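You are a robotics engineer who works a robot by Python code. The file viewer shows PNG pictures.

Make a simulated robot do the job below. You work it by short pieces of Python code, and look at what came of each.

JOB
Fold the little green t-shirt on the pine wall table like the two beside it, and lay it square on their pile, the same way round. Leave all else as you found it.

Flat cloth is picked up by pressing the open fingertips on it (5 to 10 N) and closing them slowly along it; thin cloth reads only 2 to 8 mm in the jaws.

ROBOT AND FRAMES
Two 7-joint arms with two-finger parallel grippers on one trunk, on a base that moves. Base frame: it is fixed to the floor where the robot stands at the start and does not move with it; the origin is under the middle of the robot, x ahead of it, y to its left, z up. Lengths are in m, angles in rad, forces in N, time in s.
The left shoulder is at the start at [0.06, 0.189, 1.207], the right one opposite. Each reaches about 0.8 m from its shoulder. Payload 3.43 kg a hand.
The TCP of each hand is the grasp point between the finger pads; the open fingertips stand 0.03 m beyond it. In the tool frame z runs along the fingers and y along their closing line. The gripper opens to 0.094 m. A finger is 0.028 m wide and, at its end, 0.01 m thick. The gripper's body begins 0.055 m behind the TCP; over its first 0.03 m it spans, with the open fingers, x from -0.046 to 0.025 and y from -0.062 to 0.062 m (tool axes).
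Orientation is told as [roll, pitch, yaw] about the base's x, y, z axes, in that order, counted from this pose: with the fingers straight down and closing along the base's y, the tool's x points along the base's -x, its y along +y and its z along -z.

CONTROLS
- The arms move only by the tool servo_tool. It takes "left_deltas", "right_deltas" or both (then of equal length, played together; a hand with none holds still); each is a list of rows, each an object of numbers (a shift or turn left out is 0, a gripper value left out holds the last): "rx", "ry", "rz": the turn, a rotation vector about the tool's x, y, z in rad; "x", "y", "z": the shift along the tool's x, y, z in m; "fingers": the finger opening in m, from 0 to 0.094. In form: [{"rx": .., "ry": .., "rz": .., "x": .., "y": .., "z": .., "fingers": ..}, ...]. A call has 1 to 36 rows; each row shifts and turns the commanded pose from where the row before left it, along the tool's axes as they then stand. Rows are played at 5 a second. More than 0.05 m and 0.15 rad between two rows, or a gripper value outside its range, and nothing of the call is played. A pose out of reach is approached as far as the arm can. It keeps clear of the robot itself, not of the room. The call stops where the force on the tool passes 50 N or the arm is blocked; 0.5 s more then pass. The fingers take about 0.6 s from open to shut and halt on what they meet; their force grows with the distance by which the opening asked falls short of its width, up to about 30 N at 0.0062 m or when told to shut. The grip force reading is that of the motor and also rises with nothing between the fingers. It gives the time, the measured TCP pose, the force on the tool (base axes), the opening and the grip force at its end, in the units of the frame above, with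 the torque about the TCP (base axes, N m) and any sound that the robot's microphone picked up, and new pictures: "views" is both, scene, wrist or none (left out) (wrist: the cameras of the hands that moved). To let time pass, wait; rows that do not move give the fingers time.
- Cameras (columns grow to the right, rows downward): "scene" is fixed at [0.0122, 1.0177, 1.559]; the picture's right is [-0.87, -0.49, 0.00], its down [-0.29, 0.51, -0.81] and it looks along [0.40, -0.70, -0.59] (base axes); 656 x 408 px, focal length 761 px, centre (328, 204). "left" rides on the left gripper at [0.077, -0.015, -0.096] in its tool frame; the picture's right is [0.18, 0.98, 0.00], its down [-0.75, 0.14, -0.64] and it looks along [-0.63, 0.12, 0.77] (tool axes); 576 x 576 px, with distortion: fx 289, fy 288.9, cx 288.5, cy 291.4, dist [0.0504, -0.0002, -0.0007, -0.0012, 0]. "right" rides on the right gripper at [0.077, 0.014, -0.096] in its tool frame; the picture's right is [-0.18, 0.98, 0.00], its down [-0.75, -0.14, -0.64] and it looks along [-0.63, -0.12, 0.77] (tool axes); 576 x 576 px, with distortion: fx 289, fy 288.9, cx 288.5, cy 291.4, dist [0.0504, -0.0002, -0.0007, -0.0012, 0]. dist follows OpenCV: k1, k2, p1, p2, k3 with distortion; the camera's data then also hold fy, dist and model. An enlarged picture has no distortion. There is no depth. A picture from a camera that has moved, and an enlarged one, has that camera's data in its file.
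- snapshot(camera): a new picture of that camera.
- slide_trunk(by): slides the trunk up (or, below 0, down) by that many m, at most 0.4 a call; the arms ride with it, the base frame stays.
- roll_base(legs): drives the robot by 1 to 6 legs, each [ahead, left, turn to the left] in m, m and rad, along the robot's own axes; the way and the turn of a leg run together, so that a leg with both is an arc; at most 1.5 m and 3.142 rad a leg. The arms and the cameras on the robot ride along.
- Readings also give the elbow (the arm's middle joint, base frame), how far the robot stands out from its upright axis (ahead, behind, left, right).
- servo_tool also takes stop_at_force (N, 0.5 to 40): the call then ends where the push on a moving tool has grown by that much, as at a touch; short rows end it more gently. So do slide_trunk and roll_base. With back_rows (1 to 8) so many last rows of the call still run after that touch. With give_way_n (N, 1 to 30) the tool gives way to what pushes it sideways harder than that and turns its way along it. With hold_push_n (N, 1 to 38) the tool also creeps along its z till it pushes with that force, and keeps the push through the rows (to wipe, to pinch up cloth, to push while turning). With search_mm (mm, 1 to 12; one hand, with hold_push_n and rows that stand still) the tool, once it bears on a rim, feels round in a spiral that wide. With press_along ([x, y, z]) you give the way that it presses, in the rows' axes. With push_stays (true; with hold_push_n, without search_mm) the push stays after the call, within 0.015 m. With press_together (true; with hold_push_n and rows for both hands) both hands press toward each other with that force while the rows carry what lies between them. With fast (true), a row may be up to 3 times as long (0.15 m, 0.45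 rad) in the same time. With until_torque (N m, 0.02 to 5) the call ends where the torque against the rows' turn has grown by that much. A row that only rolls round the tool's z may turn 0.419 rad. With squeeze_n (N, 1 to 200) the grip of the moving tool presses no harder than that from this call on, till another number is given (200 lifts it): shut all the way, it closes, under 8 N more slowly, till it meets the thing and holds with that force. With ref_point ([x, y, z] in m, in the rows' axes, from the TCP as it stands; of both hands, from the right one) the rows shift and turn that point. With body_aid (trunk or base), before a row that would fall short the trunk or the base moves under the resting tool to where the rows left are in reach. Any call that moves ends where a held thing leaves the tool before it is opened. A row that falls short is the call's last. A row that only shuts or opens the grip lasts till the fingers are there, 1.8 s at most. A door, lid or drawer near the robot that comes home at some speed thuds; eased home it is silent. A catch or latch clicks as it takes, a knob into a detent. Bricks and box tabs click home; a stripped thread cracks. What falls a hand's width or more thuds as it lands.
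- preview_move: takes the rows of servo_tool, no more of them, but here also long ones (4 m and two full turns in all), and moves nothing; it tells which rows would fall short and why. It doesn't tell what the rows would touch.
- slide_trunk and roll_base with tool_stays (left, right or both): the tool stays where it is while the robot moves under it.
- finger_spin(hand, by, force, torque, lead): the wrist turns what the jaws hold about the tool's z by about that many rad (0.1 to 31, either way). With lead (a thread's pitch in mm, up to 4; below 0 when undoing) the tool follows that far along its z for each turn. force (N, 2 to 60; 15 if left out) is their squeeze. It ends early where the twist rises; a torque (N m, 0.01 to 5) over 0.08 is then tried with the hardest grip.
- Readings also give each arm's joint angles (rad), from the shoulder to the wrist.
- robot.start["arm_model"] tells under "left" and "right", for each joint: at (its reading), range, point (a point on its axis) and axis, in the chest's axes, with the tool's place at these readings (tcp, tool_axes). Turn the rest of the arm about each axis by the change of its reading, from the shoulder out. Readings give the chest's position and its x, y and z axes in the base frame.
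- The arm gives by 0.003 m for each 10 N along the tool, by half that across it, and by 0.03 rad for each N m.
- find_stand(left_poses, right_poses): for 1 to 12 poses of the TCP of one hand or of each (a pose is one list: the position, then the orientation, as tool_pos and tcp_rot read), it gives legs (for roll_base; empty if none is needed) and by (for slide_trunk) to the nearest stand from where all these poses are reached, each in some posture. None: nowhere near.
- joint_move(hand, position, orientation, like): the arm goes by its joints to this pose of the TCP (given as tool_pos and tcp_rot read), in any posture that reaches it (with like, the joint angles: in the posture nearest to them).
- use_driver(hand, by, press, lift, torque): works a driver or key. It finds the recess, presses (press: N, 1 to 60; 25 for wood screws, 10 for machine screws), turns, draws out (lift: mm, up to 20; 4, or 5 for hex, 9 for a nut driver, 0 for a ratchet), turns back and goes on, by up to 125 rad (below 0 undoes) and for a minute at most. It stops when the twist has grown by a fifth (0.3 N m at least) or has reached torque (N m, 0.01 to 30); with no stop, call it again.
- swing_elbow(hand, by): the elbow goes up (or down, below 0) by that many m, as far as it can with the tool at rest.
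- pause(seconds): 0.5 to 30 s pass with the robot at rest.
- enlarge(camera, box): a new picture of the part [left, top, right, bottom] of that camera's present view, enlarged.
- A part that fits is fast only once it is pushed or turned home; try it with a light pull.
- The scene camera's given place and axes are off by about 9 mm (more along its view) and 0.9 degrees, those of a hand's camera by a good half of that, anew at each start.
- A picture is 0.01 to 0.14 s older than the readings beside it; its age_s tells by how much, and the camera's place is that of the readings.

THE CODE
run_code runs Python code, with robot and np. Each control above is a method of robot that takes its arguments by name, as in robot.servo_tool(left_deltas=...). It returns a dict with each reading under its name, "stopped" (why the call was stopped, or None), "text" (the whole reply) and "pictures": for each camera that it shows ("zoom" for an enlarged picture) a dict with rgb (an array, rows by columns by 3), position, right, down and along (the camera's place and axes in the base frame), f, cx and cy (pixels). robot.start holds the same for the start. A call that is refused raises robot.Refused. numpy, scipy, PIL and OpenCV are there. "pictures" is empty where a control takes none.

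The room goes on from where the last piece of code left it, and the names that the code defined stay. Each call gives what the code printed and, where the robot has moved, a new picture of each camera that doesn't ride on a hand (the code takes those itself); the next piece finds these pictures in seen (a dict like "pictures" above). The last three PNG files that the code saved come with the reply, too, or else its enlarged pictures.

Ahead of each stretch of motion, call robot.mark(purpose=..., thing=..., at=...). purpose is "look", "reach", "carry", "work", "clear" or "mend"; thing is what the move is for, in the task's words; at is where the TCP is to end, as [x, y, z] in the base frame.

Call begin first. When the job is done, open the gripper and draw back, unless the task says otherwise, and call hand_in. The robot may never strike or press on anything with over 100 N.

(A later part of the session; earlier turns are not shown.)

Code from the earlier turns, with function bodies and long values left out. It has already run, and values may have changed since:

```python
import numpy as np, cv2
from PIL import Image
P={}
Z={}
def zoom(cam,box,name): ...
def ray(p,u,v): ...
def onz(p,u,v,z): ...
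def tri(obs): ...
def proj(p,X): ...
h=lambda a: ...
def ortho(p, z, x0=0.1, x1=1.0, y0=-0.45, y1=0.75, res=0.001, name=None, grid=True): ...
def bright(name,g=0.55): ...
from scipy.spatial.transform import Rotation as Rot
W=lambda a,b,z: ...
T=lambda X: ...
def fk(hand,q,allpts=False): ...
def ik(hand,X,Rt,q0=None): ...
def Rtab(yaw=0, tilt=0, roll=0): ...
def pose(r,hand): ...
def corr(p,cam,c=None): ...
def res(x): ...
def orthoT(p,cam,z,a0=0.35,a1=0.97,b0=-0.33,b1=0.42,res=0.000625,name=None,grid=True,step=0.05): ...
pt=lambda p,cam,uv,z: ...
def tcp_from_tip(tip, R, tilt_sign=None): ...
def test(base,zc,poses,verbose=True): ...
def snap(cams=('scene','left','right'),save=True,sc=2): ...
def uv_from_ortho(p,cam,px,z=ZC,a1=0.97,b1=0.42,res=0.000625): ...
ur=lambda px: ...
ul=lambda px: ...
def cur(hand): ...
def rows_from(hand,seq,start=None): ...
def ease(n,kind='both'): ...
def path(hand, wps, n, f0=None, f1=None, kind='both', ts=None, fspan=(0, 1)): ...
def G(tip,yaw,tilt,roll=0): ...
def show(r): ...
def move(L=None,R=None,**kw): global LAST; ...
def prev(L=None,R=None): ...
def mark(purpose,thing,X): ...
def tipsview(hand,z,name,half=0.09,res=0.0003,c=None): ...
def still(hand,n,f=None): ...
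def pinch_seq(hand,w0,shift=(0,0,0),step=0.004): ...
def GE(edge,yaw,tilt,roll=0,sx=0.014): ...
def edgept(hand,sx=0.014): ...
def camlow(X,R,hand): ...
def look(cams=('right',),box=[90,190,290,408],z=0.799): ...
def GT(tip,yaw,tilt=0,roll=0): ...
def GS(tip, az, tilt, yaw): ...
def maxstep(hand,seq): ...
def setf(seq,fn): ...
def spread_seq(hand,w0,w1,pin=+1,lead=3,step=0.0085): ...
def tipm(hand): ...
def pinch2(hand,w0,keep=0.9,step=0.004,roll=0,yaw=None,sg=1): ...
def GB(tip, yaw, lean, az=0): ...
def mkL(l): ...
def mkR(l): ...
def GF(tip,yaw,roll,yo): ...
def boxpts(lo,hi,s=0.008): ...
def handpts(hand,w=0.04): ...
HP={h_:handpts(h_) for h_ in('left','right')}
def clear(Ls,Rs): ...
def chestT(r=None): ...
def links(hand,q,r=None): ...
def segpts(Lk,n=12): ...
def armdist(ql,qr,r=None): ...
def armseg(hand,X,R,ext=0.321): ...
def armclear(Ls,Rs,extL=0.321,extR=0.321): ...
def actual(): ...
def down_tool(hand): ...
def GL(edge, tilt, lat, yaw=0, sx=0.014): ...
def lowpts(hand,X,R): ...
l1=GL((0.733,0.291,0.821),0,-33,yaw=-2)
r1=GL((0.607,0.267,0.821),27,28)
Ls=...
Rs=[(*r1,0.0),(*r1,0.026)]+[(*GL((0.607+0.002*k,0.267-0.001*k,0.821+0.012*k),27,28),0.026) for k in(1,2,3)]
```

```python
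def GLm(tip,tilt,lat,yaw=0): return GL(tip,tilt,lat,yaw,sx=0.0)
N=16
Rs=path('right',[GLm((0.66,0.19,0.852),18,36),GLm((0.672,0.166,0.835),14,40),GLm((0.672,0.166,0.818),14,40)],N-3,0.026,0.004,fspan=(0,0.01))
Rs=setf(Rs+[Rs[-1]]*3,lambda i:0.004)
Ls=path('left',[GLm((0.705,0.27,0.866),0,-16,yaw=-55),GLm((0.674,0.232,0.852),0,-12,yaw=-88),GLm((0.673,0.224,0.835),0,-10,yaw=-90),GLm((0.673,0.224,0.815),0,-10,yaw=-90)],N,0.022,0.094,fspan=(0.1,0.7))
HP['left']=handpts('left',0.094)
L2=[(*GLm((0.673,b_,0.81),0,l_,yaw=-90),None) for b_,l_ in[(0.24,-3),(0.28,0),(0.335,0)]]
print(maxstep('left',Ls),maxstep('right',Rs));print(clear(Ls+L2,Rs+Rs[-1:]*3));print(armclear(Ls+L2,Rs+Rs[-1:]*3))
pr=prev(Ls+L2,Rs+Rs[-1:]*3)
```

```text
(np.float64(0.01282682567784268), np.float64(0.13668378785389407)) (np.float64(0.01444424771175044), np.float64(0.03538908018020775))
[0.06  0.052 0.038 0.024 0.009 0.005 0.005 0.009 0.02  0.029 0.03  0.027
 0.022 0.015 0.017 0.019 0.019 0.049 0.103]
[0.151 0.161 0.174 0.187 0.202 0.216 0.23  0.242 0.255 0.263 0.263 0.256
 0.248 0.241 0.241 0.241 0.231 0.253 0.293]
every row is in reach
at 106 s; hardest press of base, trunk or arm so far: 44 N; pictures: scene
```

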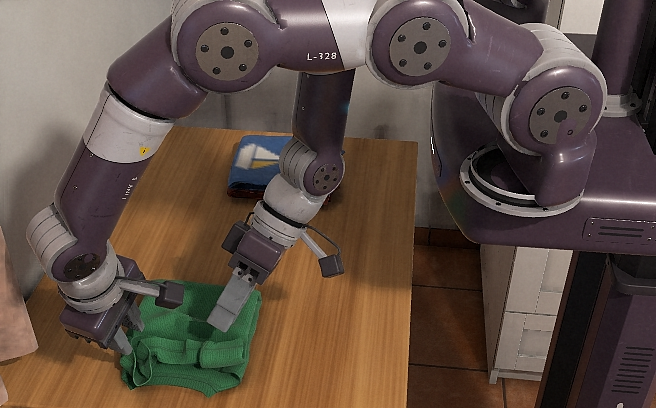

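```python
N=18
Rs=path('right',[GLm((0.645,0.195,0.856),20,36),GLm((0.672,0.165,0.838),14,41),GLm((0.672,0.165,0.816),14,41)],10)
Rs=setf(Rs+[Rs[-1]]*(N-10),lambda i:0.004)
Ls=still('left',2,0.022)+path('left',[GLm((0.708,0.275,0.866),0,-17,yaw=-55),GLm((0.674,0.236,0.852),0,-14,yaw=-88),GLm((0.673,0.225,0.835),0,-12,yaw=-90),GLm((0.673,0.225,0.816),0,-11,yaw=-90)],N-2,0.022,0.094,fspan=(0.1,0.7))
print(maxstep('left',Ls),maxstep('right',Rs));cl=clear(Ls,Rs);print(cl);print(armclear(Ls,Rs))
if 'every row' in prev(Ls,Rs)['text'] and cl.min()>0.015:
    mark('reach','rolled hem of the green t-shirt',Ls[-1][0])
    r=move(Ls,Rs);actual()
    look(('left','right'),box=[90,250,300,408],z=0.81)
```

```text
(np.float64(0.012370092189287689), np.float64(0.138476056379155)) (np.float64(0.0205268274606353), np.float64(0.04997259200744937))
[0.062 0.065 0.056 0.045 0.037 0.038 0.039 0.044 0.049 0.053 0.052 0.049
 0.043 0.036 0.025 0.018 0.019 0.021]
[0.156 0.174 0.196 0.219 0.243 0.267 0.289 0.299 0.296 0.292 0.287 0.281
 0.275 0.268 0.259 0.252 0.25  0.249]
every row is in reach
left tcp [0.6731 0.23   0.8452] tipmid [0.6729 0.2242 0.8158] z [-0.01 -0.19 -0.98] F [-0.5  0.2  0.3] M [-0.03 -0.06  0.01] w 0.0936 g 0.1 q [ 0.06  0.87  0.56  1.41  0.56  0.37 -2.18]
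right tcp [0.6646 0.1456 0.8374] tipmid [0.6719 0.1647 0.8155] z [ 0.24  0.64 -0.73] F [0.4 0.1 0.5] M [-0.02  0.04  0.03] w 0.0043 g 0.1 q [-0.42  1.06  0.48  1.49 -0.87 -0.68  1.42]
t 109.9 stopped None chest [0.2233 0.0518 1.2061]
left joints allow a turn about the tool's z of: [0.873, -5.236]
right joints allow a turn about the tool's z of: [1.571, -5.236]
hardest press of base, trunk or arm so far: 44 N
stops so far: 1
arm gap 0.206 [0.6734 0.2548 0.979 ] [0.6309 0.0576 0.9366]
z1 (408, 656, 3) {'position': array([0.0122, 1.0177, 1.559 ]), 'right': array([-0.8714, -0.4906,  0.    ]), 'down': array([-0.2891,  0.5134, -0.808 ]), 'along': array([ 0.3964, -0.7041, -0.5892]), 'f': 1966.0, 'cx': 671.4, 'cy': -118.8, 'age_s': 0.094}
at 110 s; hardest press of base, trunk or arm so far: 44 N; pictures: scene, z1.png, t_s.png, hands.png
```

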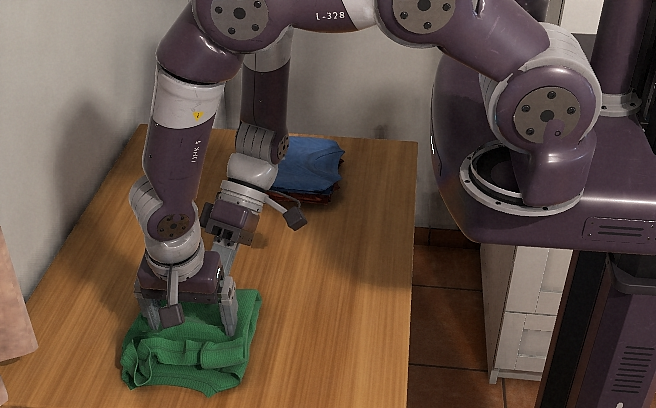

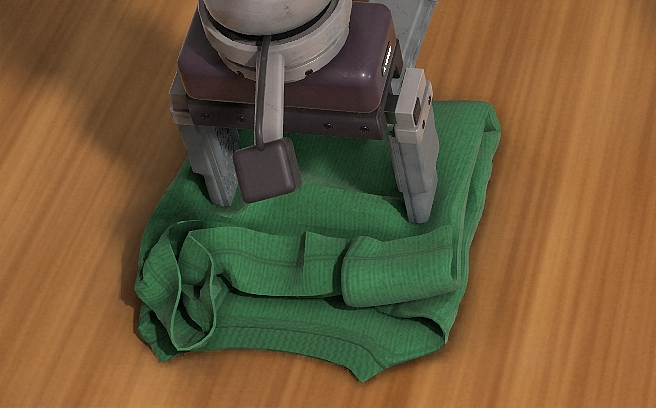

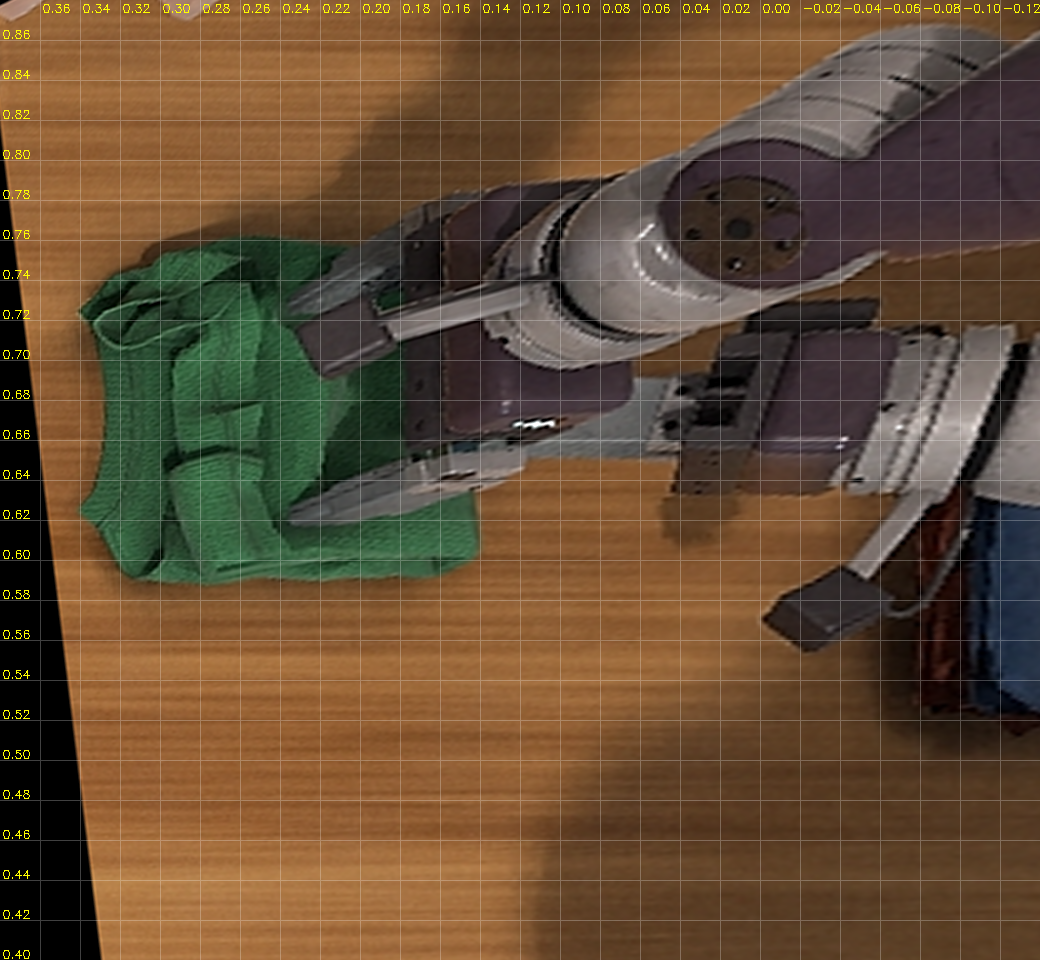

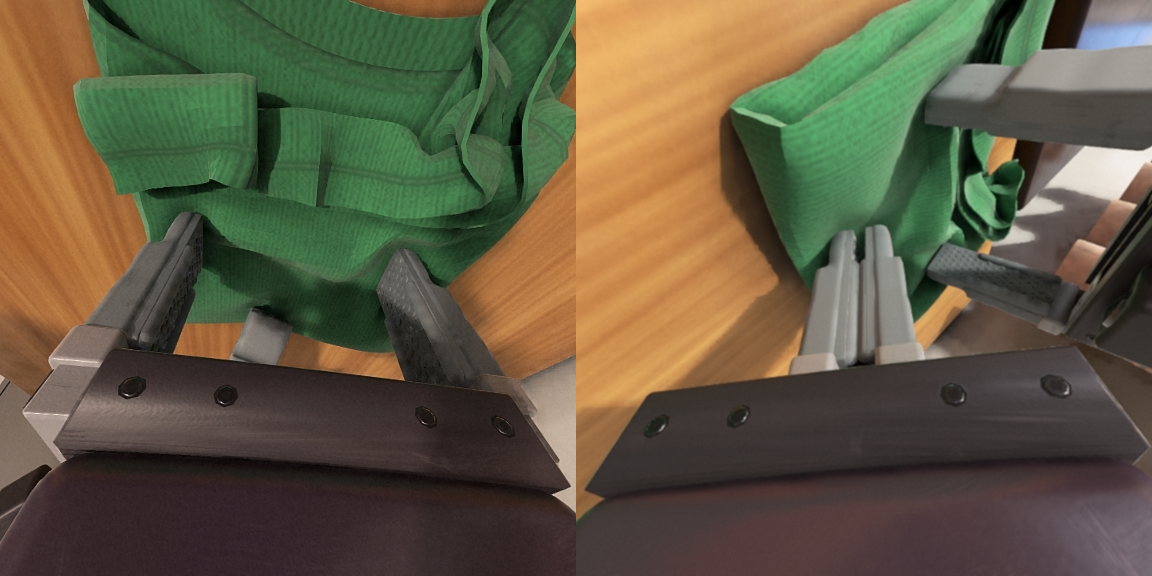

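```python
mark('work','smooth the hem of the green t-shirt',GLm((0.673,0.335,0.81),0,0,yaw=-90)[0])
X,R=cur('right')
r=move(None,[(X+[0,0,-0.003],R,None)]*5,hold_push_n=4,press_along=down_tool('right'))
if r['right_force'][2]>2:
    Ls=path('left',[GLm((0.673,0.245,0.8125),0,-4,yaw=-90),GLm((0.673,0.29,0.812),0,0,yaw=-90),GLm((0.673,0.338,0.811),0,0,yaw=-90)],12)
    print(clear(Ls,still('right',12)))
    if 'every row' in prev(Ls,None)['text']:
        r=move(Ls,None,stop_at_force=6);actual()
look(('left','right'),box=[90,250,300,408],z=0.81)
```

```text
left tcp [0.6729 0.2301 0.8453] tipmid [0.6727 0.2243 0.8159] z [-0.01 -0.19 -0.98] F [-0.5  0.1  0.1] M [-0.03 -0.06  0.01] w 0.0936 g 0.0 q [ 0.06  0.87  0.56  1.41  0.56  0.37 -2.18]
right tcp [0.6645 0.1449 0.8332] tipmid [0.6719 0.1641 0.8114] z [ 0.24  0.64 -0.73] F [0.6 0.2 3.8] M [0.06 0.06 0.04] w 0.004 g 0.1 q [-0.41  1.08  0.48  1.48 -0.87 -0.68  1.41]
t 111.6 stopped None chest [0.2229 0.0517 1.2061]
right joints allow a turn about the tool's z of: [1.571, -5.236]
hardest press of base, trunk or arm so far: 44 N
stops so far: 1
[0.023 0.029 0.034 0.036 0.043 0.053 0.063 0.075 0.087 0.097 0.105 0.111]
every row is in reach
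left tcp [0.6733 0.3382 0.8414] tipmid [0.6733 0.3382 0.8114] z [ 0. -0. -1.] F [-0.1  0.2  0.1] M [-0.02 -0.01  0.  ] w 0.0936 g 0.1 q [ 0.23  0.94  0.44  1.46 -0.    0.3  -1.81]
right tcp [0.6645 0.1451 0.8331] tipmid [0.6719 0.1643 0.8113] z [ 0.24  0.64 -0.73] F [ 0.5 -0.   3.8] M [0.05 0.06 0.04] w 0.004 g 0.1 q [-0.41  1.08  0.48  1.48 -0.87 -0.68  1.41]
t 116.6 stopped None chest [0.2229 0.0522 1.2061]
left joints allow a turn about the tool's z of: [1.222, -4.712]
hardest press of base, trunk or arm so far: 44 N
stops so far: 1
arm gap 0.286 [0.6721 0.3366 0.9776] [0.6306 0.0577 0.9324]
z1 (408, 656, 3) {'position': array([0.0122, 1.0177, 1.559 ]), 'right': array([-0.8714, -0.4906,  0.    ]), 'down': array([-0.2891,  0.5134, -0.808 ]), 'along': array([ 0.3964, -0.7041, -0.5892]), 'f': 1966.0, 'cx': 671.4, 'cy': -118.8, 'age_s': 0.075}
at 117 s; hardest press of base, trunk or arm so far: 44 N; pictures: scene, z1.png, t_s.png, hands.png
```

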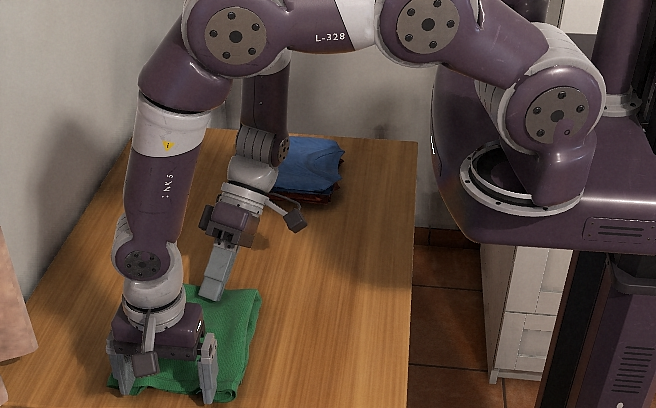

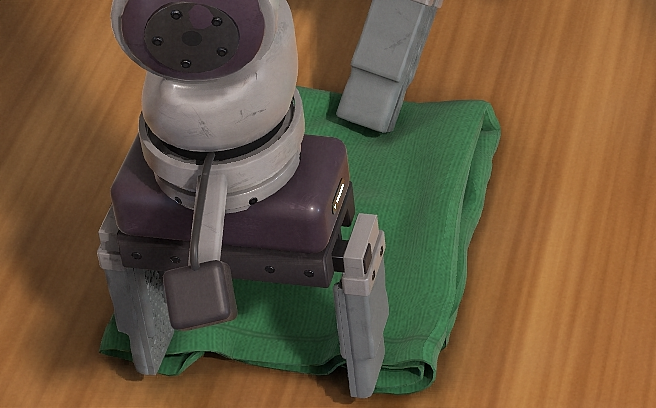

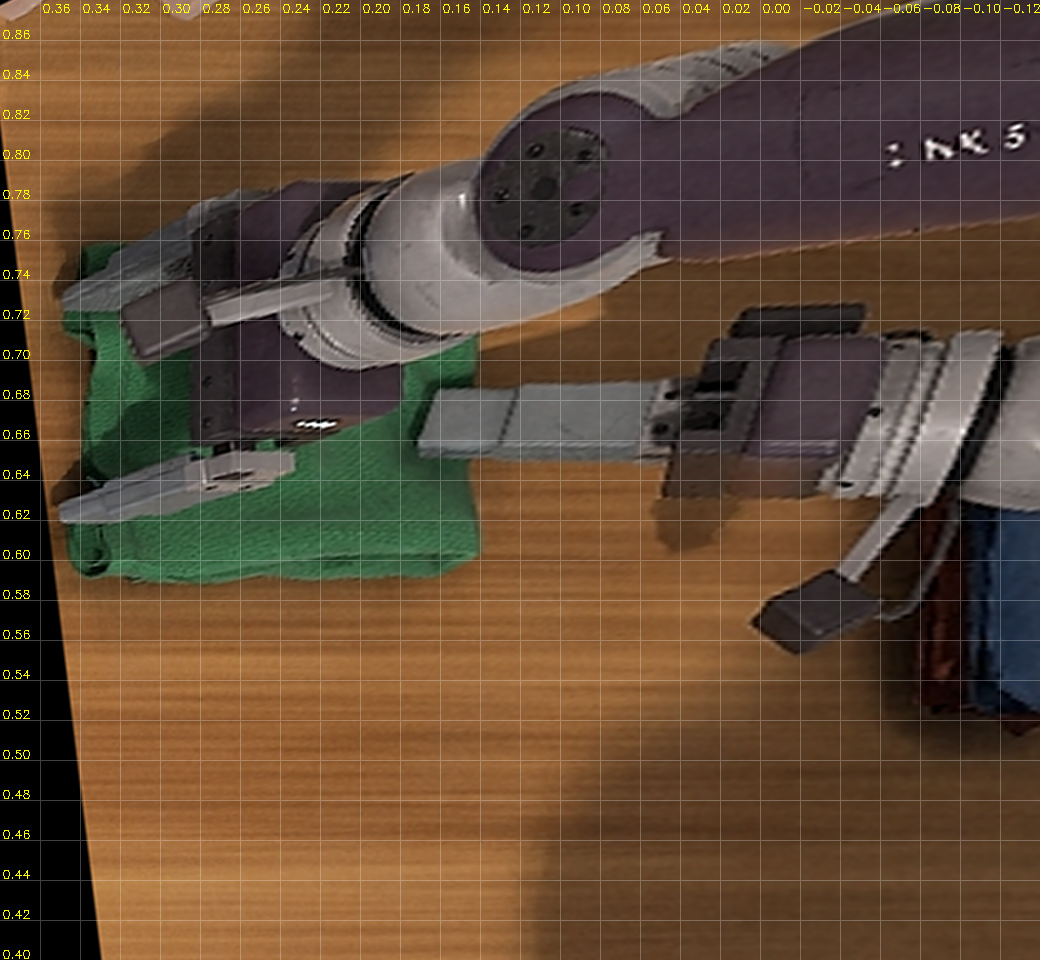

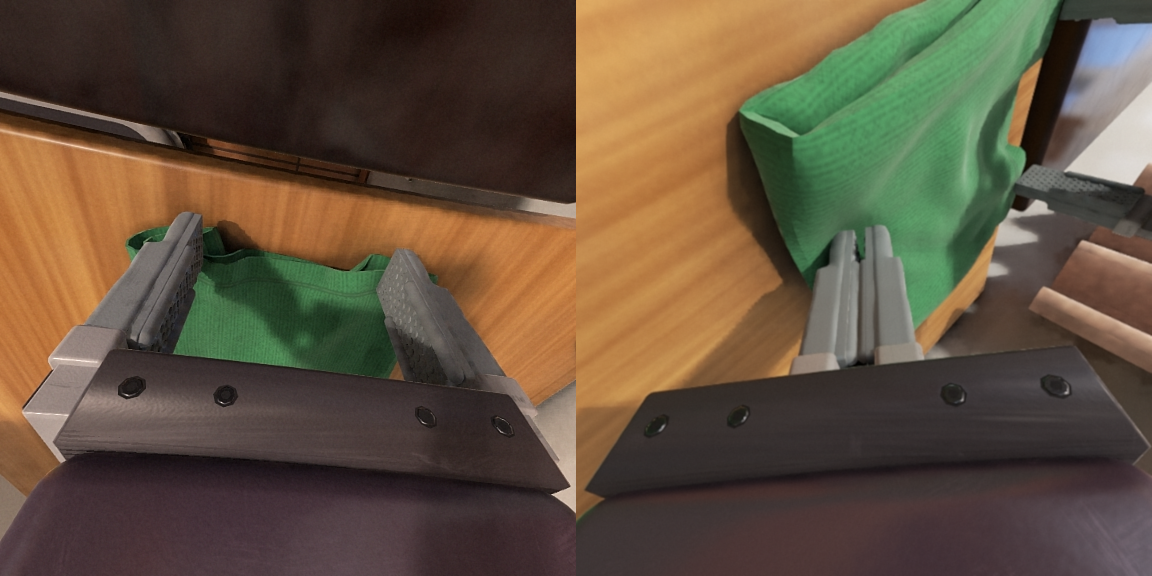

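```python
HP['left']=handpts('left',0.045)
def GP(edge,tilt,lat,yaw,sx=0.014):
    # tilt/lat in the packet's own frame, which is yawed by yaw
    R=Rot.from_euler('z',yaw,degrees=True).as_matrix()@Rot.from_euler('x',lat,degrees=True).as_matrix()@Rtab(0,tilt)
    return np.array(edge)-R@np.array([sx,0,0.03]),R
def pair(c,yaw,tl,ll,tr_,lr,hl=0.068,hr=0.070):
    u=np.array([np.cos(np.radians(yaw)),np.sin(np.radians(yaw)),0]);c=np.array(c)
    return GP(c-u*hl,tl,ll,yaw),GP(c+u*hr,tr_,lr,yaw,sx=0.0)
tl,tr=tipm('left'),tipm('right')
N=20
Ls=path('left',[GT(tl+[0,0,0.03],-88),GS((0.66,0.27,0.862),5,14,-50),GS((0.63,0.19,0.855),-8,28,-8),GL((0.612,0.142,0.83),30,15)],N,0.094,0.042,fspan=(0.1,0.7))
Rs=path('right',[GLm(tr+[0.003,-0.004,0.028],12,41),GLm((0.752,0.06,0.865),0,36)],11,0.004,0.042,fspan=(0.3,1))
Rs=Rs+[Rs[-1]]*(N-11)
print(maxstep('left',Ls),maxstep('right',Rs));print(clear(Ls,Rs));print(armclear(Ls,Rs))
prev(Ls,Rs)
K=[(GL((0.612,0.15,0.80),30,15),Rs[-1][:2]),(GL((0.612,0.155,0.81),30,-18),Rs[-1][:2]),(GL((0.612,0.155,0.81),30,-18),GLm((0.75,0.14,0.83),0,18)),(GL((0.612,0.155,0.81),30,-18),GLm((0.75,0.155,0.80),0,18)),
pair((0.675,0.14,0.90),-5,30,-18,0,14),pair((0.64,0.09,1.0),-25,30,-18,0,14),pair((0.58,-0.03,1.06),-60,30,-10,0,10),pair((0.53,-0.185,1.06),-90,30,0,-5,0),pair((0.53,-0.185,1.02),-90,30,0,-5,0),pair((0.62,-0.185,0.95),-90,30,-5,-5,-5),pair((0.685,-0.185,0.845),-90,30,-10,-5,-10)]
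KL=[(*k[0],None) for k in K];KR=[(*k[1],None) for k in K]
print(clear(KL,KR));print(armclear(KL,KR))
prev(Ls+KL,Rs+KR)
```

```text
(np.float64(0.017670563340367873), np.float64(0.1374498303457674)) (np.float64(0.02123686977671545), np.float64(0.03302455558143072))
[0.112 0.113 0.114 0.113 0.11  0.108 0.108 0.111 0.119 0.13  0.137 0.132
 0.122 0.113 0.101 0.085 0.07  0.056 0.044 0.036]
[0.301 0.304 0.309 0.316 0.323 0.329 0.331 0.334 0.338 0.343 0.342 0.332
 0.318 0.302 0.276 0.242 0.213 0.191 0.175 0.164]
left hand would fall short: row 14, 15, 16, 17, 18, 19, 20 (row 14: joint 3, 7 at its end (1 is at the shoulder); short by 0.016 m and 0.122 rad; another posture of the arm reaches the last pose; with body_aid the robot looks for a place from which the rows are in reach)
[0.048 0.115 0.017 0.013 0.01  0.01  0.01  0.021 0.021 0.021 0.021]
[0.171 0.308 0.194 0.183 0.183 0.222 0.228 0.231 0.231 0.246 0.251]
left hand would fall short: row 14, 15, 16, 17, 18, 19, 20, 21, 22, 30 (row 14: joint 3, 7 at its end (1 is at the shoulder); short by 0.016 m and 0.122 rad; the last pose is in reach with the trunk moved by -0.15 m; with body_aid the robot looks for a place from which the rows are in reach)
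right hand would fall short: row 23, 24, 25, 26, 27, 28, 29, 30, 31 (row 23: joint 7 at its end (1 is at the shoulder); short by 0.011 m and 0.035 rad; another posture of the arm reaches the last pose; with body_aid the robot looks for a place from which the rows are in reach)
at 117 s; hardest press of base, trunk or arm so far: 44 N; pictures: scene
```

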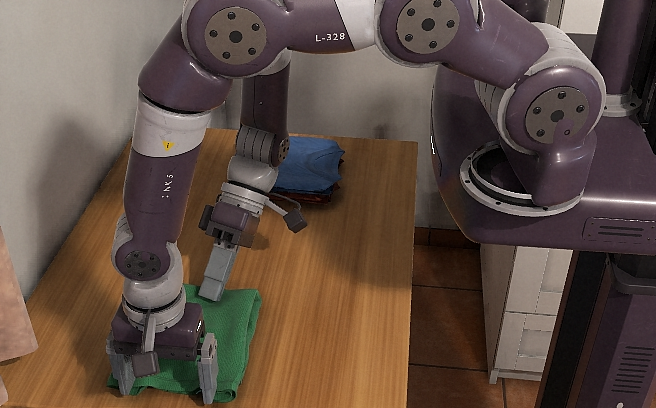

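```python
import io,contextlib
def qprev(L=None,R=None):
    with contextlib.redirect_stdout(io.StringIO()): r=prev(L,R)
    return r['text']
def mkK(tL=33):
    K=[(GL((0.612,0.15,0.80),tL,15),None),(GL((0.612,0.155,0.81),tL,-20),None),(GL((0.612,0.155,0.81),tL,-20),GLm((0.752,0.14,0.83),0,18)),(GL((0.612,0.155,0.81),tL,-20),GLm((0.752,0.155,0.80),0,18)),
    pair((0.675,0.14,0.90),-5,tL,-20,0,16),pair((0.64,0.09,1.0),-25,tL,-18,0,14),pair((0.58,-0.03,1.06),-60,tL,-10,-3,10),pair((0.54,-0.185,1.06),-90,tL,0,-5,0),pair((0.54,-0.185,1.02),-90,tL,0,-5,0),pair((0.62,-0.185,0.95),-90,tL,-3,-5,-3),pair((0.685,-0.185,0.845),-90,tL,-6,-5,-6)]
    return K
K=mkK()
KL=[(*k[0],None) for k in K]
res_=[]
for az in(8,11,14,17,20):
    Ls=path('left',[GS(tl+[0,0,0.028],az,4,-84),GS((0.675,0.33,0.862),az,26,-50),GS((0.635,0.21,0.858),2,32,-10),GL((0.612,0.142,0.83),33,15)],20,0.094,0.042,fspan=(0.1,0.7))
    print(az,maxstep('left',Ls),qprev(Ls+KL,None)[:230])
for az in(20,24,28,32):
    Rs=path('right',[GLm(tr+[0.003,-0.004,0.025],16,38),GS((0.72,0.11,0.865),az,42,10),GS((0.75,0.09,0.87),az,15,5),GLm((0.752,0.05,0.87),0,18)],20,0.004,0.042,fspan=(0.3,1))
    KR=[(*k[1],None) for k in K[2:]]
    print(az,maxstep('right',Rs),qprev(None,Rs+KR)[:230])
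```

```text
8 (np.float64(0.021936339574965512), np.float64(0.19534373593834567)) left hand would fall short: row 8, 9, 10, 11, 12, 13, 14, 15, 16, 17, 18, 19, 20, 21, 22, 27, 28, 29, 30, 31 (row 8: joint 3, 7 at its end (1 is at the shoulder); short by 0.005 m and 0.052 rad; the last pose is in reach with the 
11 (np.float64(0.021744884908730003), np.float64(0.19512623454419264)) left hand would fall short: row 8, 9, 10, 11, 12, 13, 14, 15, 16, 17, 18, 19, 20, 21, 22, 27, 28, 29, 30, 31 (row 8: joint 3, 7 at its end (1 is at the shoulder); short by 0.008 m and 0.087 rad; the last pose is in reach with the 
14 (np.float64(0.021553795620619046), np.float64(0.19495397380472745)) left hand would fall short: row 27, 28, 29, 30, 31 (row 27: the arm would meet the other arm; short by 0.022 m and 0.122 rad; the last pose is in reach with the trunk moved by -0.15 m; with body_aid the robot looks for a place fro
17 (np.float64(0.02136396745336752), np.float64(0.1948260535480501)) left hand would fall short: row 27, 28, 29, 30, 31 (row 27: the arm would meet the other arm; short by 0.022 m and 0.122 rad; the last pose is in reach with the trunk moved by -0.15 m; with body_aid the robot looks for a place fro
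20 (np.float64(0.021176302567851656), np.float64(0.19474147509152345)) left hand would fall short: row 27, 28, 29, 30, 31 (row 27: the arm would meet the other arm; short by 0.022 m and 0.122 rad; the last pose is in reach with the trunk moved by -0.15 m; with body_aid the robot looks for a place fro
20 (np.float64(0.012581035121808732), np.float64(0.11708178838150096)) right hand would fall short: row 14, 15, 16, 17, 18, 19, 20, 21, 22, 23, 24, 25, 26, 27, 28, 29 (row 14: joint 5 at its end (1 is at the shoulder); short by 0.003 m and 0.052 rad; another posture of the arm reaches the last pose; 
24 (np.float64(0.012289525956389285), np.float64(0.1124417476070091)) right hand would fall short: row 14, 15, 16, 17, 18, 19, 20, 21, 22, 23, 24, 25, 26, 27, 28, 29 (row 14: joint 5 at its end (1 is at the shoulder); short by 0.006 m and 0.07 rad; another posture of the arm reaches the last pose; w
28 (np.float64(0.012016371303563696), np.float64(0.11122171175103764)) every row is in reach
32 (np.float64(0.012437583946614063), np.float64(0.11002051160395411)) right hand would fall short: row 14, 15, 16, 21, 22, 23, 24, 25, 26, 27, 28, 29 (row 14: joint 7 at its end (1 is at the shoulder); short by 0.006 m and 0.087 rad; another posture of the arm reaches the last pose; with body_aid th
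at 117 s; hardest press of base, trunk or arm so far: 44 N; pictures: scene
```

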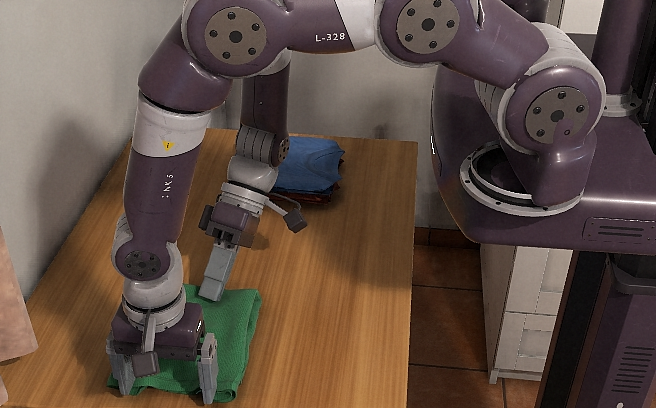

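```python
N=25
def mkA(azl,azr):
    Ls=path('left',[GS(tl+[0,0,0.028],azl,4,-84),GS((0.675,0.33,0.862),azl,26,-50),GS((0.635,0.21,0.858),2,32,-10),GL((0.612,0.142,0.83),33,15)],N,0.094,0.042,fspan=(0.1,0.7),ts=[0,0.1,0.42,0.76,1])
    Rs=path('right',[GLm(tr+[0.003,-0.004,0.025],16,38),GS((0.72,0.11,0.865),azr,42,10),GS((0.75,0.09,0.87),azr,15,5),GLm((0.752,0.05,0.87),0,18)],N-3,0.004,0.042,fspan=(0.3,1))
    return Ls,Rs+[Rs[-1]]*3
for azr in(26,27,28,29,30):
    Ls,Rs=mkA(17,azr)
    KR=[(*(k[1] if k[1] is not None else Rs[-1][:2]),None) for k in K]
    print(azr,maxstep('left',Ls),maxstep('right',Rs),qprev(Ls+KL,Rs+KR)[:400])
print(clear(Ls+KL,Rs+KR));print(armclear(Ls+KL,Rs+KR))
```

```text
26 (np.float64(0.023662037321694383), np.float64(0.11650538013813971)) (np.float64(0.01111646314607575), np.float64(0.10170669866671157)) right hand would fall short: row 15, 16 (row 15: the arm can't take that pose from this posture; short by 0.007 m and 0.087 rad; another posture of the arm reaches the last pose; with body_aid the robot looks for a place from which the rows are in reach)
27 (np.float64(0.023662037321694383), np.float64(0.11650538013813971)) (np.float64(0.011050233901511095), np.float64(0.101429746475359)) every row is in reach
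28 (np.float64(0.023662037321694383), np.float64(0.11650538013813971)) (np.float64(0.010983842561958425), np.float64(0.10115379546227463)) every row is in reach
29 (np.float64(0.023662037321694383), np.float64(0.11650538013813971)) (np.float64(0.01101183318004397), np.float64(0.10087890677050358)) every row is in reach
30 (np.float64(0.023662037321694383), np.float64(0.11650538013813971)) (np.float64(0.011101899304764873), np.float64(0.10060514820105264)) left hand would fall short: row 35 (row 35: the arm would meet the other arm; short by 0.072 m and 0.035 rad; the last pose is in reach with the trunk moved by -0.15 m; with body_aid the robot looks for a place from which the rows are in reach)
right hand would fall short: row 15, 16, 17, 18, 28, 29, 30, 31, 32, 33, 34, 35, 36 (row 15: the arm can't take that pose from this posture; short by 0.007
[0.109 0.107 0.104 0.101 0.098 0.097 0.098 0.099 0.1   0.099 0.096 0.093
 0.085 0.077 0.075 0.063 0.055 0.052 0.05  0.046 0.043 0.041 0.036 0.034
 0.034 0.051 0.102 0.025 0.021 0.018 0.017 0.024 0.029 0.029 0.029 0.029]
[0.298 0.296 0.293 0.289 0.286 0.284 0.282 0.28  0.277 0.272 0.264 0.261
 0.25  0.234 0.216 0.204 0.2   0.193 0.181 0.171 0.161 0.152 0.141 0.133
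 0.127 0.132 0.271 0.2   0.189 0.195 0.225 0.246 0.242 0.242 0.255 0.261]
at 117 s; hardest press of base, trunk or arm so far: 44 N; pictures: scene
```

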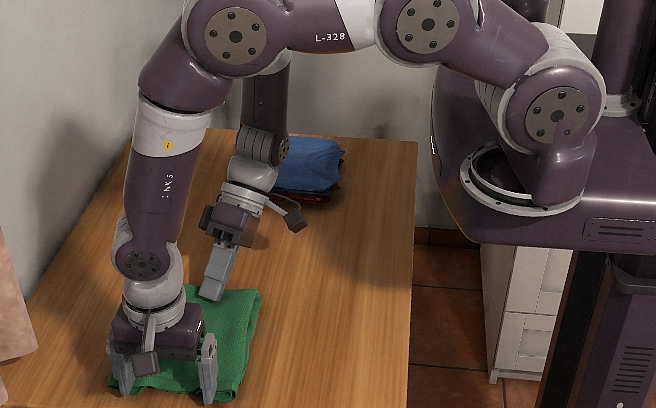

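```python
def mkA(azl,azr):
    Ls=path('left',[GS(tl+[0,0,0.028],azl,4,-84),GS((0.675,0.33,0.862),azl,26,-50),GS((0.635,0.21,0.858),2,32,-10),GL((0.612,0.142,0.832),33,14)],N,0.094,0.042,fspan=(0.1,0.7),ts=[0,0.1,0.42,0.76,1])
    Rs=path('right',[GLm(tr+[0.003,-0.004,0.025],16,38),GS((0.72,0.11,0.865),azr,42,10),GS((0.75,0.09,0.87),azr,15,5),GLm((0.752,0.02,0.87),0,18)],N-2,0.004,0.042,fspan=(0.3,1))
    return Ls,Rs+[Rs[-1]]*2
ok=[]
for azr in(27,28,29):
    Ls,Rs=mkA(17,azr)
    KR=[(*(k[1] if k[1] is not None else Rs[-1][:2]),None) for k in K]
    t_=qprev(Ls+KL,Rs+KR);print(azr,t_[:200]);ok.append('every row' in t_)
Ls,Rs=mkA(17,28);print(clear(Ls,Rs).min(),armclear(Ls,Rs))
if ok[1]:
    mark('reach','fold of the green t-shirt',Ls[-1][0])
    r=move(Ls,Rs);actual()
    look(('left','right'),box=[90,250,300,408],z=0.81)
```

```text
27 every row is in reach
28 every row is in reach
29 every row is in reach
0.048 [0.298 0.296 0.293 0.288 0.285 0.282 0.28  0.277 0.273 0.266 0.259 0.257
 0.246 0.232 0.216 0.21  0.206 0.2   0.19  0.181 0.174 0.168 0.162 0.153
 0.147]
left tcp [0.6077 0.1336 0.8629] tipmid [0.6241 0.1399 0.8386] z [ 0.55  0.21 -0.81] F [-0.2 -0.5 -0.3] M [ 0.07 -0.04  0.03] w 0.0437 g 0.2 q [-0.62  0.63  0.92  1.68  0.88 -0.68 -0.32]
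right tcp [0.7517 0.0111 0.8978] tipmid [0.7516 0.0203 0.8692] z [-0.    0.31 -0.95] F [ 0.   0.1 -0.2] M [-0.01  0.    0.01] w 0.0425 g 0.0 q [-0.17  0.97  0.38  1.19  0.55  0.62 -0.27]
t 122.9 stopped None chest [0.223  0.0508 1.2063]
left joints allow a turn about the tool's z of: [2.793, -3.84]
right joints allow a turn about the tool's z of: [3.316, -2.793]
hardest press of base, trunk or arm so far: 44 N
stops so far: 1
arm gap 0.187 [0.4968 0.0871 1.262 ] [ 0.5292 -0.0942  1.2966]
z1 (408, 656, 3) {'position': array([0.0122, 1.0177, 1.559 ]), 'right': array([-0.8714, -0.4906,  0.    ]), 'down': array([-0.2891,  0.5134, -0.808 ]), 'along': array([ 0.3964, -0.7041, -0.5892]), 'f': 1966.0, 'cx': 671.4, 'cy': -118.8, 'age_s': 0.066}
at 123 s; hardest press of base, trunk or arm so far: 44 N; pictures: scene, z1.png, t_s.png, hands.png
```

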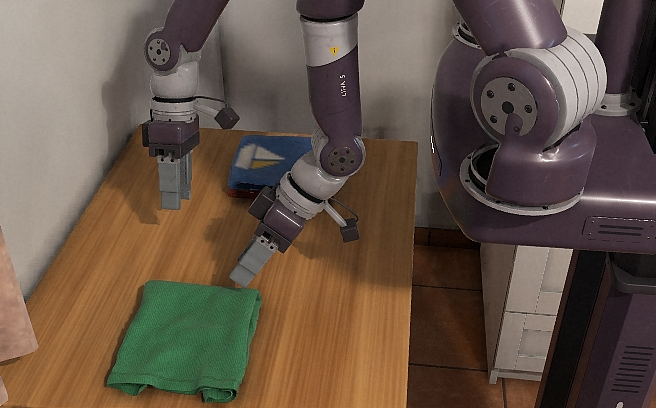

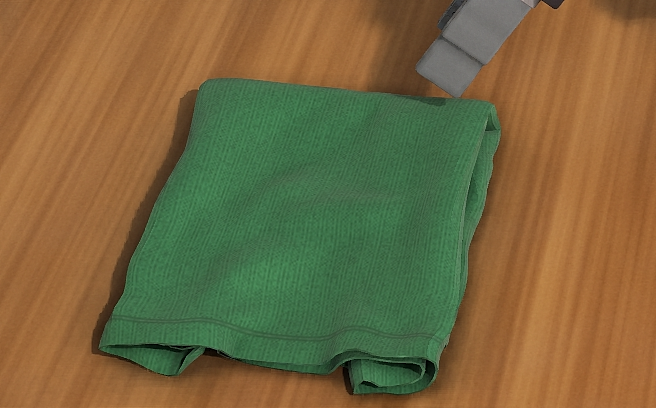

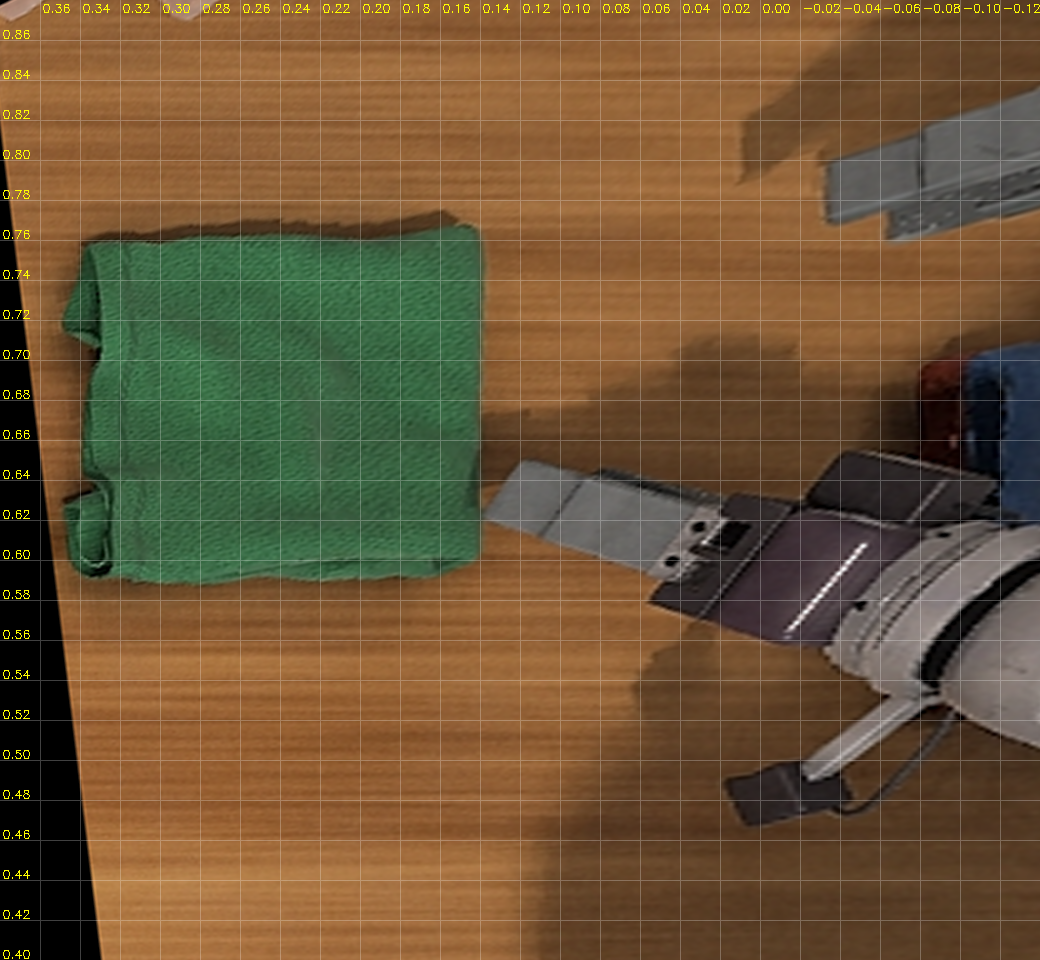

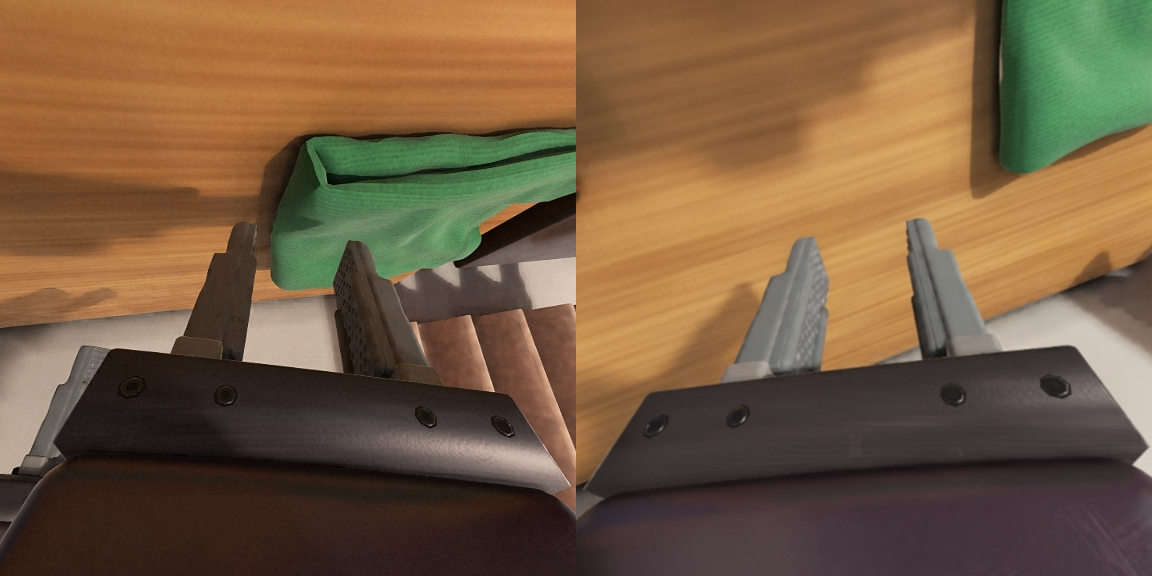

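```python
zoom('left',[240,110,400,270],'z3');zoom('scene',[225,270,285,320],'z2')
Image.fromarray(np.hstack([tipsview('left',0.806,None,c=(0.63,0.15)),tipsview('right',0.806,None,c=(0.73,0.12))])).save('tips.png')
```

```text
z3 (576, 576, 3) {'position': array([0.4095, 0.2932, 0.8963]), 'right': array([-0.5287,  0.8362,  0.1458]), 'down': array([0.2968, 0.0212, 0.9547]), 'along': array([ 0.7951,  0.548 , -0.2594]), 'f': 1045.5, 'cx': 174.9, 'cy': 647.9, 'age_s': 0.031}
z2 (408, 656, 3) {'position': array([0.0122, 1.0177, 1.559 ]), 'right': array([-0.8714, -0.4906,  0.    ]), 'down': array([-0.2891,  0.5134, -0.808 ]), 'along': array([ 0.3964, -0.7041, -0.5892]), 'f': 6212.5, 'cx': 923.7, 'cy': -538.6, 'age_s': 0.066}
at 123 s; hardest press of base, trunk or arm so far: 44 N; pictures: z3.png, z2.png, tips.png
```

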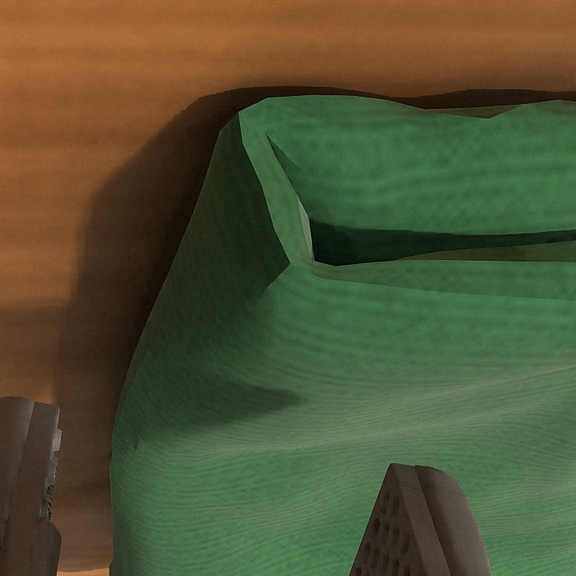

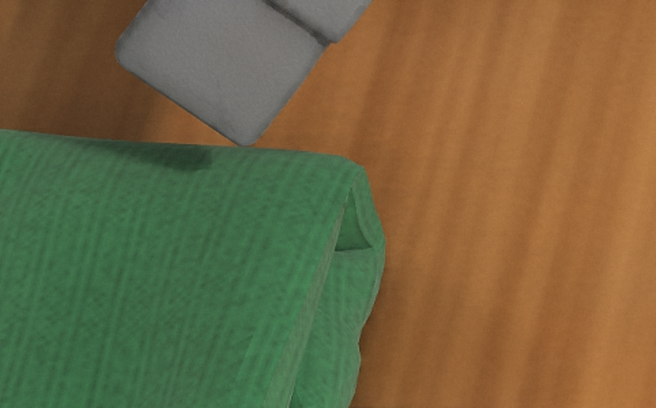

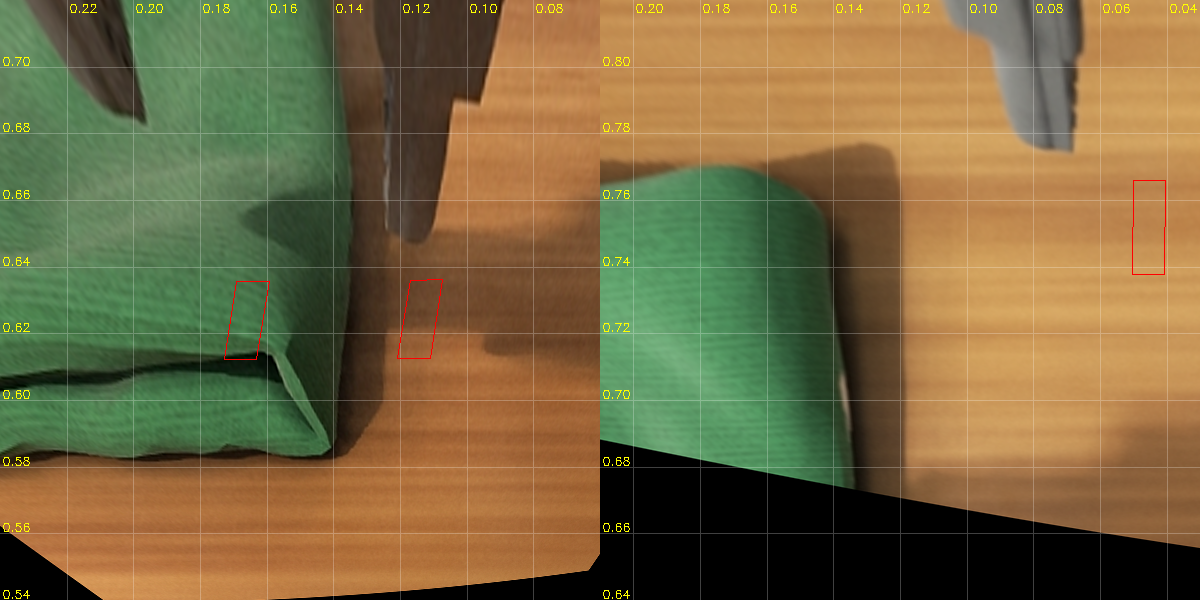

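```python
for a_,b_ in[((291,262),(362,168)),((240,112),(383,243))]:
    X,e=tri([(corr(Z['z3'],'left'),*a_),(corr(Z['z2'],'scene'),*b_)]);print(T(X),e)
```

```text
[0.5981 0.1491 0.8164] [np.float64(0.0007570190031914031), np.float64(0.0007570190031913205)]
[0.5962 0.1458 0.7955] [np.float64(0.0009009804283192326), np.float64(0.0009009804283191009)]
at 123 s; hardest press of base, trunk or arm so far: 44 N; pictures: none, as the robot has not moved
```

```python
Ls=path('left',[GL((0.611,0.147,0.818),33,9),GL((0.611,0.147,0.803),33,8)],5)
print(clear(Ls,still('right',5)),armclear(Ls,still('right',5)))
if 'every row' in prev(Ls,None)['text']:
    mark('reach','fold of the green t-shirt',Ls[-1][0])
    r=move(Ls,None)
    r=move(still('left',6),None,hold_push_n=6,press_along=down_tool('left'));print(edgept('left'))
    snap(('left',),save=False);zoom('left',[170,110,410,350],'z3')
```

```text
[0.05  0.057 0.063 0.067 0.069] [0.15  0.157 0.165 0.166 0.167]
every row is in reach
left tcp [0.6065 0.1427 0.8349] tipmid [0.6227 0.1461 0.8099] z [ 0.54  0.11 -0.83] F [ 0.1 -0.4  0.4] M [0.04 0.   0.03] w 0.0437 g 0.1 q [-0.53  0.66  1.03  1.59  0.61 -0.7  -0.11]
right tcp [0.7517 0.0111 0.8978] tipmid [0.7516 0.0203 0.8692] z [-0.    0.31 -0.95] F [ 0.1  0.1 -0.1] M [-0.    0.02  0.01] w 0.0425 g 0.1 q [-0.17  0.97  0.38  1.19  0.55  0.62 -0.27]
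t 124.9 stopped None chest [0.223  0.0509 1.2063]
left joints allow a turn about the tool's z of: [2.967, -3.316]
hardest press of base, trunk or arm so far: 44 N
stops so far: 1
left tcp [0.6069 0.1424 0.8287] tipmid [0.6231 0.1459 0.8037] z [ 0.54  0.12 -0.83] F [-0.3 -0.1  2.2] M [ 0.1  -0.03  0.02] w 0.0437 g 0.9 q [-0.53  0.68  1.03  1.57  0.61 -0.7  -0.1 ]
right tcp [0.7516 0.011  0.8978] tipmid [0.7516 0.0202 0.8692] z [-0.    0.31 -0.95] F [ 0.1 -0.  -0.1] M [0.   0.03 0.01] w 0.0425 g 0.0 q [-0.17  0.97  0.38  1.19  0.55  0.62 -0.27]
t 126.3 stopped None chest [0.2229 0.0509 1.2063]
left joints allow a turn about the tool's z of: [2.967, -3.316]
hardest press of base, trunk or arm so far: 44 N
stops so far: 1
[0.6114 0.147  0.7962]
z3 (576, 576, 3) {'position': array([0.4035, 0.3052, 0.865 ]), 'right': array([-0.5279,  0.8485,  0.0371]), 'down': array([0.2607, 0.1203, 0.9579]), 'along': array([ 0.8083,  0.5154, -0.2847]), 'f': 700.6, 'cx': 283.8, 'cy': 432.5, 'age_s': 0.051}
at 126 s; hardest press of base, trunk or arm so far: 44 N; pictures: scene, z3.png
```

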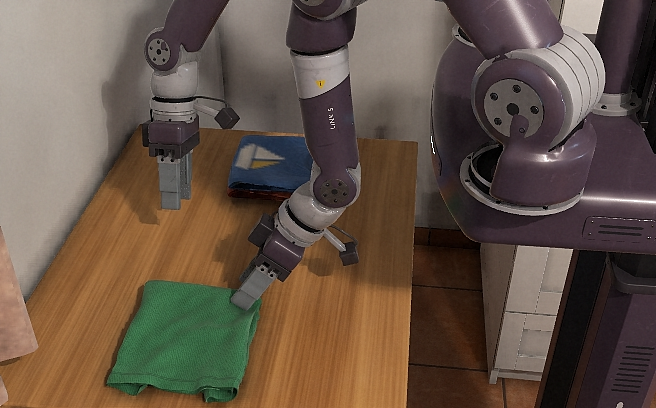

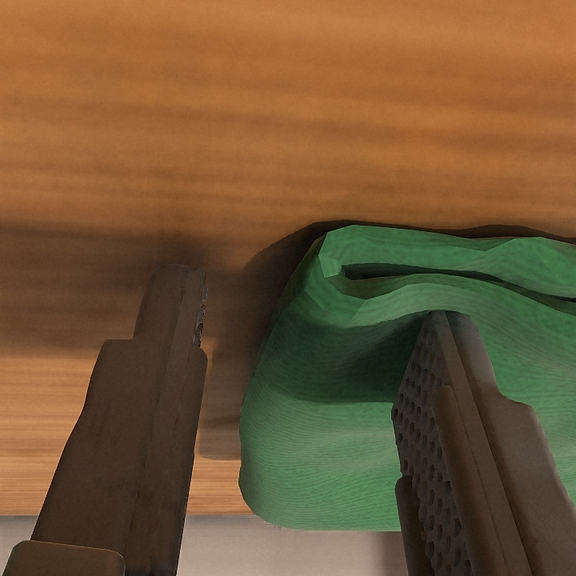

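```python
def foldpinch(hand,w0,tilt,lat0,sx,latmax=16,wend=0.010):
    X,R=cur(hand);p=X+R@np.array([sx,w0/2+0.005,0.03]);dh=(w0+0.01)*np.sin(np.radians(lat0))
    ws=[w0,w0]+list(np.arange(w0-0.005,0.0115,-0.005))+[0.006,0.0,0.0,0.0]
    seq=[];pw=None
    for w in ws:
        we=max(w,wend);lat=min(latmax,np.degrees(np.arcsin(dh/(we+0.01))))
        R2=Rot.from_euler('x',lat,degrees=True).as_matrix()@Rtab(0,tilt)
        seq.append((p-R2@np.array([sx,we/2+0.005,0.03]),R2,pw));pw=float(w) if w<w0 else None
    return seq
Ls=foldpinch('left',0.0437,33,8,0.014)
print(armclear(Ls,still('right',len(Ls))),maxstep('left',Ls))
if 'every row' in prev(Ls,None)['text']:
    mark('work','pinch the fold of the green t-shirt',Ls[-1][0])
    r=move(Ls,None,hold_push_n=6,press_along=down_tool('left'));print(edgept('left'));actual()
    snap(('left','right','scene'),save=False);zoom('left',[170,110,410,350],'z3');zoom('scene',[130,260,300,408],'z2')
    Image.fromarray(P['right']['rgb']).save('right.png')
```

```text
[0.168 0.168 0.167 0.166 0.165 0.162 0.157 0.157 0.158 0.158 0.158 0.158] (np.float64(0.002059839987337465), np.float64(0.03981297167515202))
every row is in reach
left tcp [0.6064 0.1537 0.8283] tipmid [0.6227 0.1605 0.8041] z [ 0.54  0.23 -0.81] F [-0.4 -1.7  5.9] M [ 0.14 -0.06  0.04] w 0.0077 g 13.3 q [-0.57  0.74  0.97  1.58  0.8  -0.73 -0.29]
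right tcp [0.7514 0.0107 0.897 ] tipmid [0.7513 0.0199 0.8684] z [-0.    0.31 -0.95] F [ 0.1  0.1 -0.1] M [-0.    0.02  0.01] w 0.0425 g 0.1 q [-0.17  0.97  0.38  1.19  0.55  0.62 -0.27]
t 133.9 stopped None chest [0.2225 0.0506 1.2063]
left joints allow a turn about the tool's z of: [2.793, -3.665]
hardest press of base, trunk or arm so far: 44 N
stops so far: 1
[0.611  0.1626 0.7967]
arm gap 0.201 [0.4993 0.1019 1.2667] [ 0.5288 -0.0944  1.2965]
z3 (576, 576, 3) {'position': array([0.4006, 0.3108, 0.8612]), 'right': array([-0.5255,  0.8341,  0.1679]), 'down': array([0.3065, 0.0014, 0.9519]), 'along': array([ 0.7937,  0.5517, -0.2564]), 'f': 700.6, 'cx': 283.8, 'cy': 432.5, 'age_s': 0.055}
z2 (408, 656, 3) {'position': array([0.0122, 1.0177, 1.559 ]), 'right': array([-0.8714, -0.4906,  0.    ]), 'down': array([-0.2891,  0.5134, -0.808 ]), 'along': array([ 0.3964, -0.7041, -0.5892]), 'f': 2098.8, 'cx': 639.5, 'cy': -154.4, 'age_s': 0.09}
at 134 s; hardest press of base, trunk or arm so far: 44 N; pictures: scene, z3.png, z2.png, right.png
```

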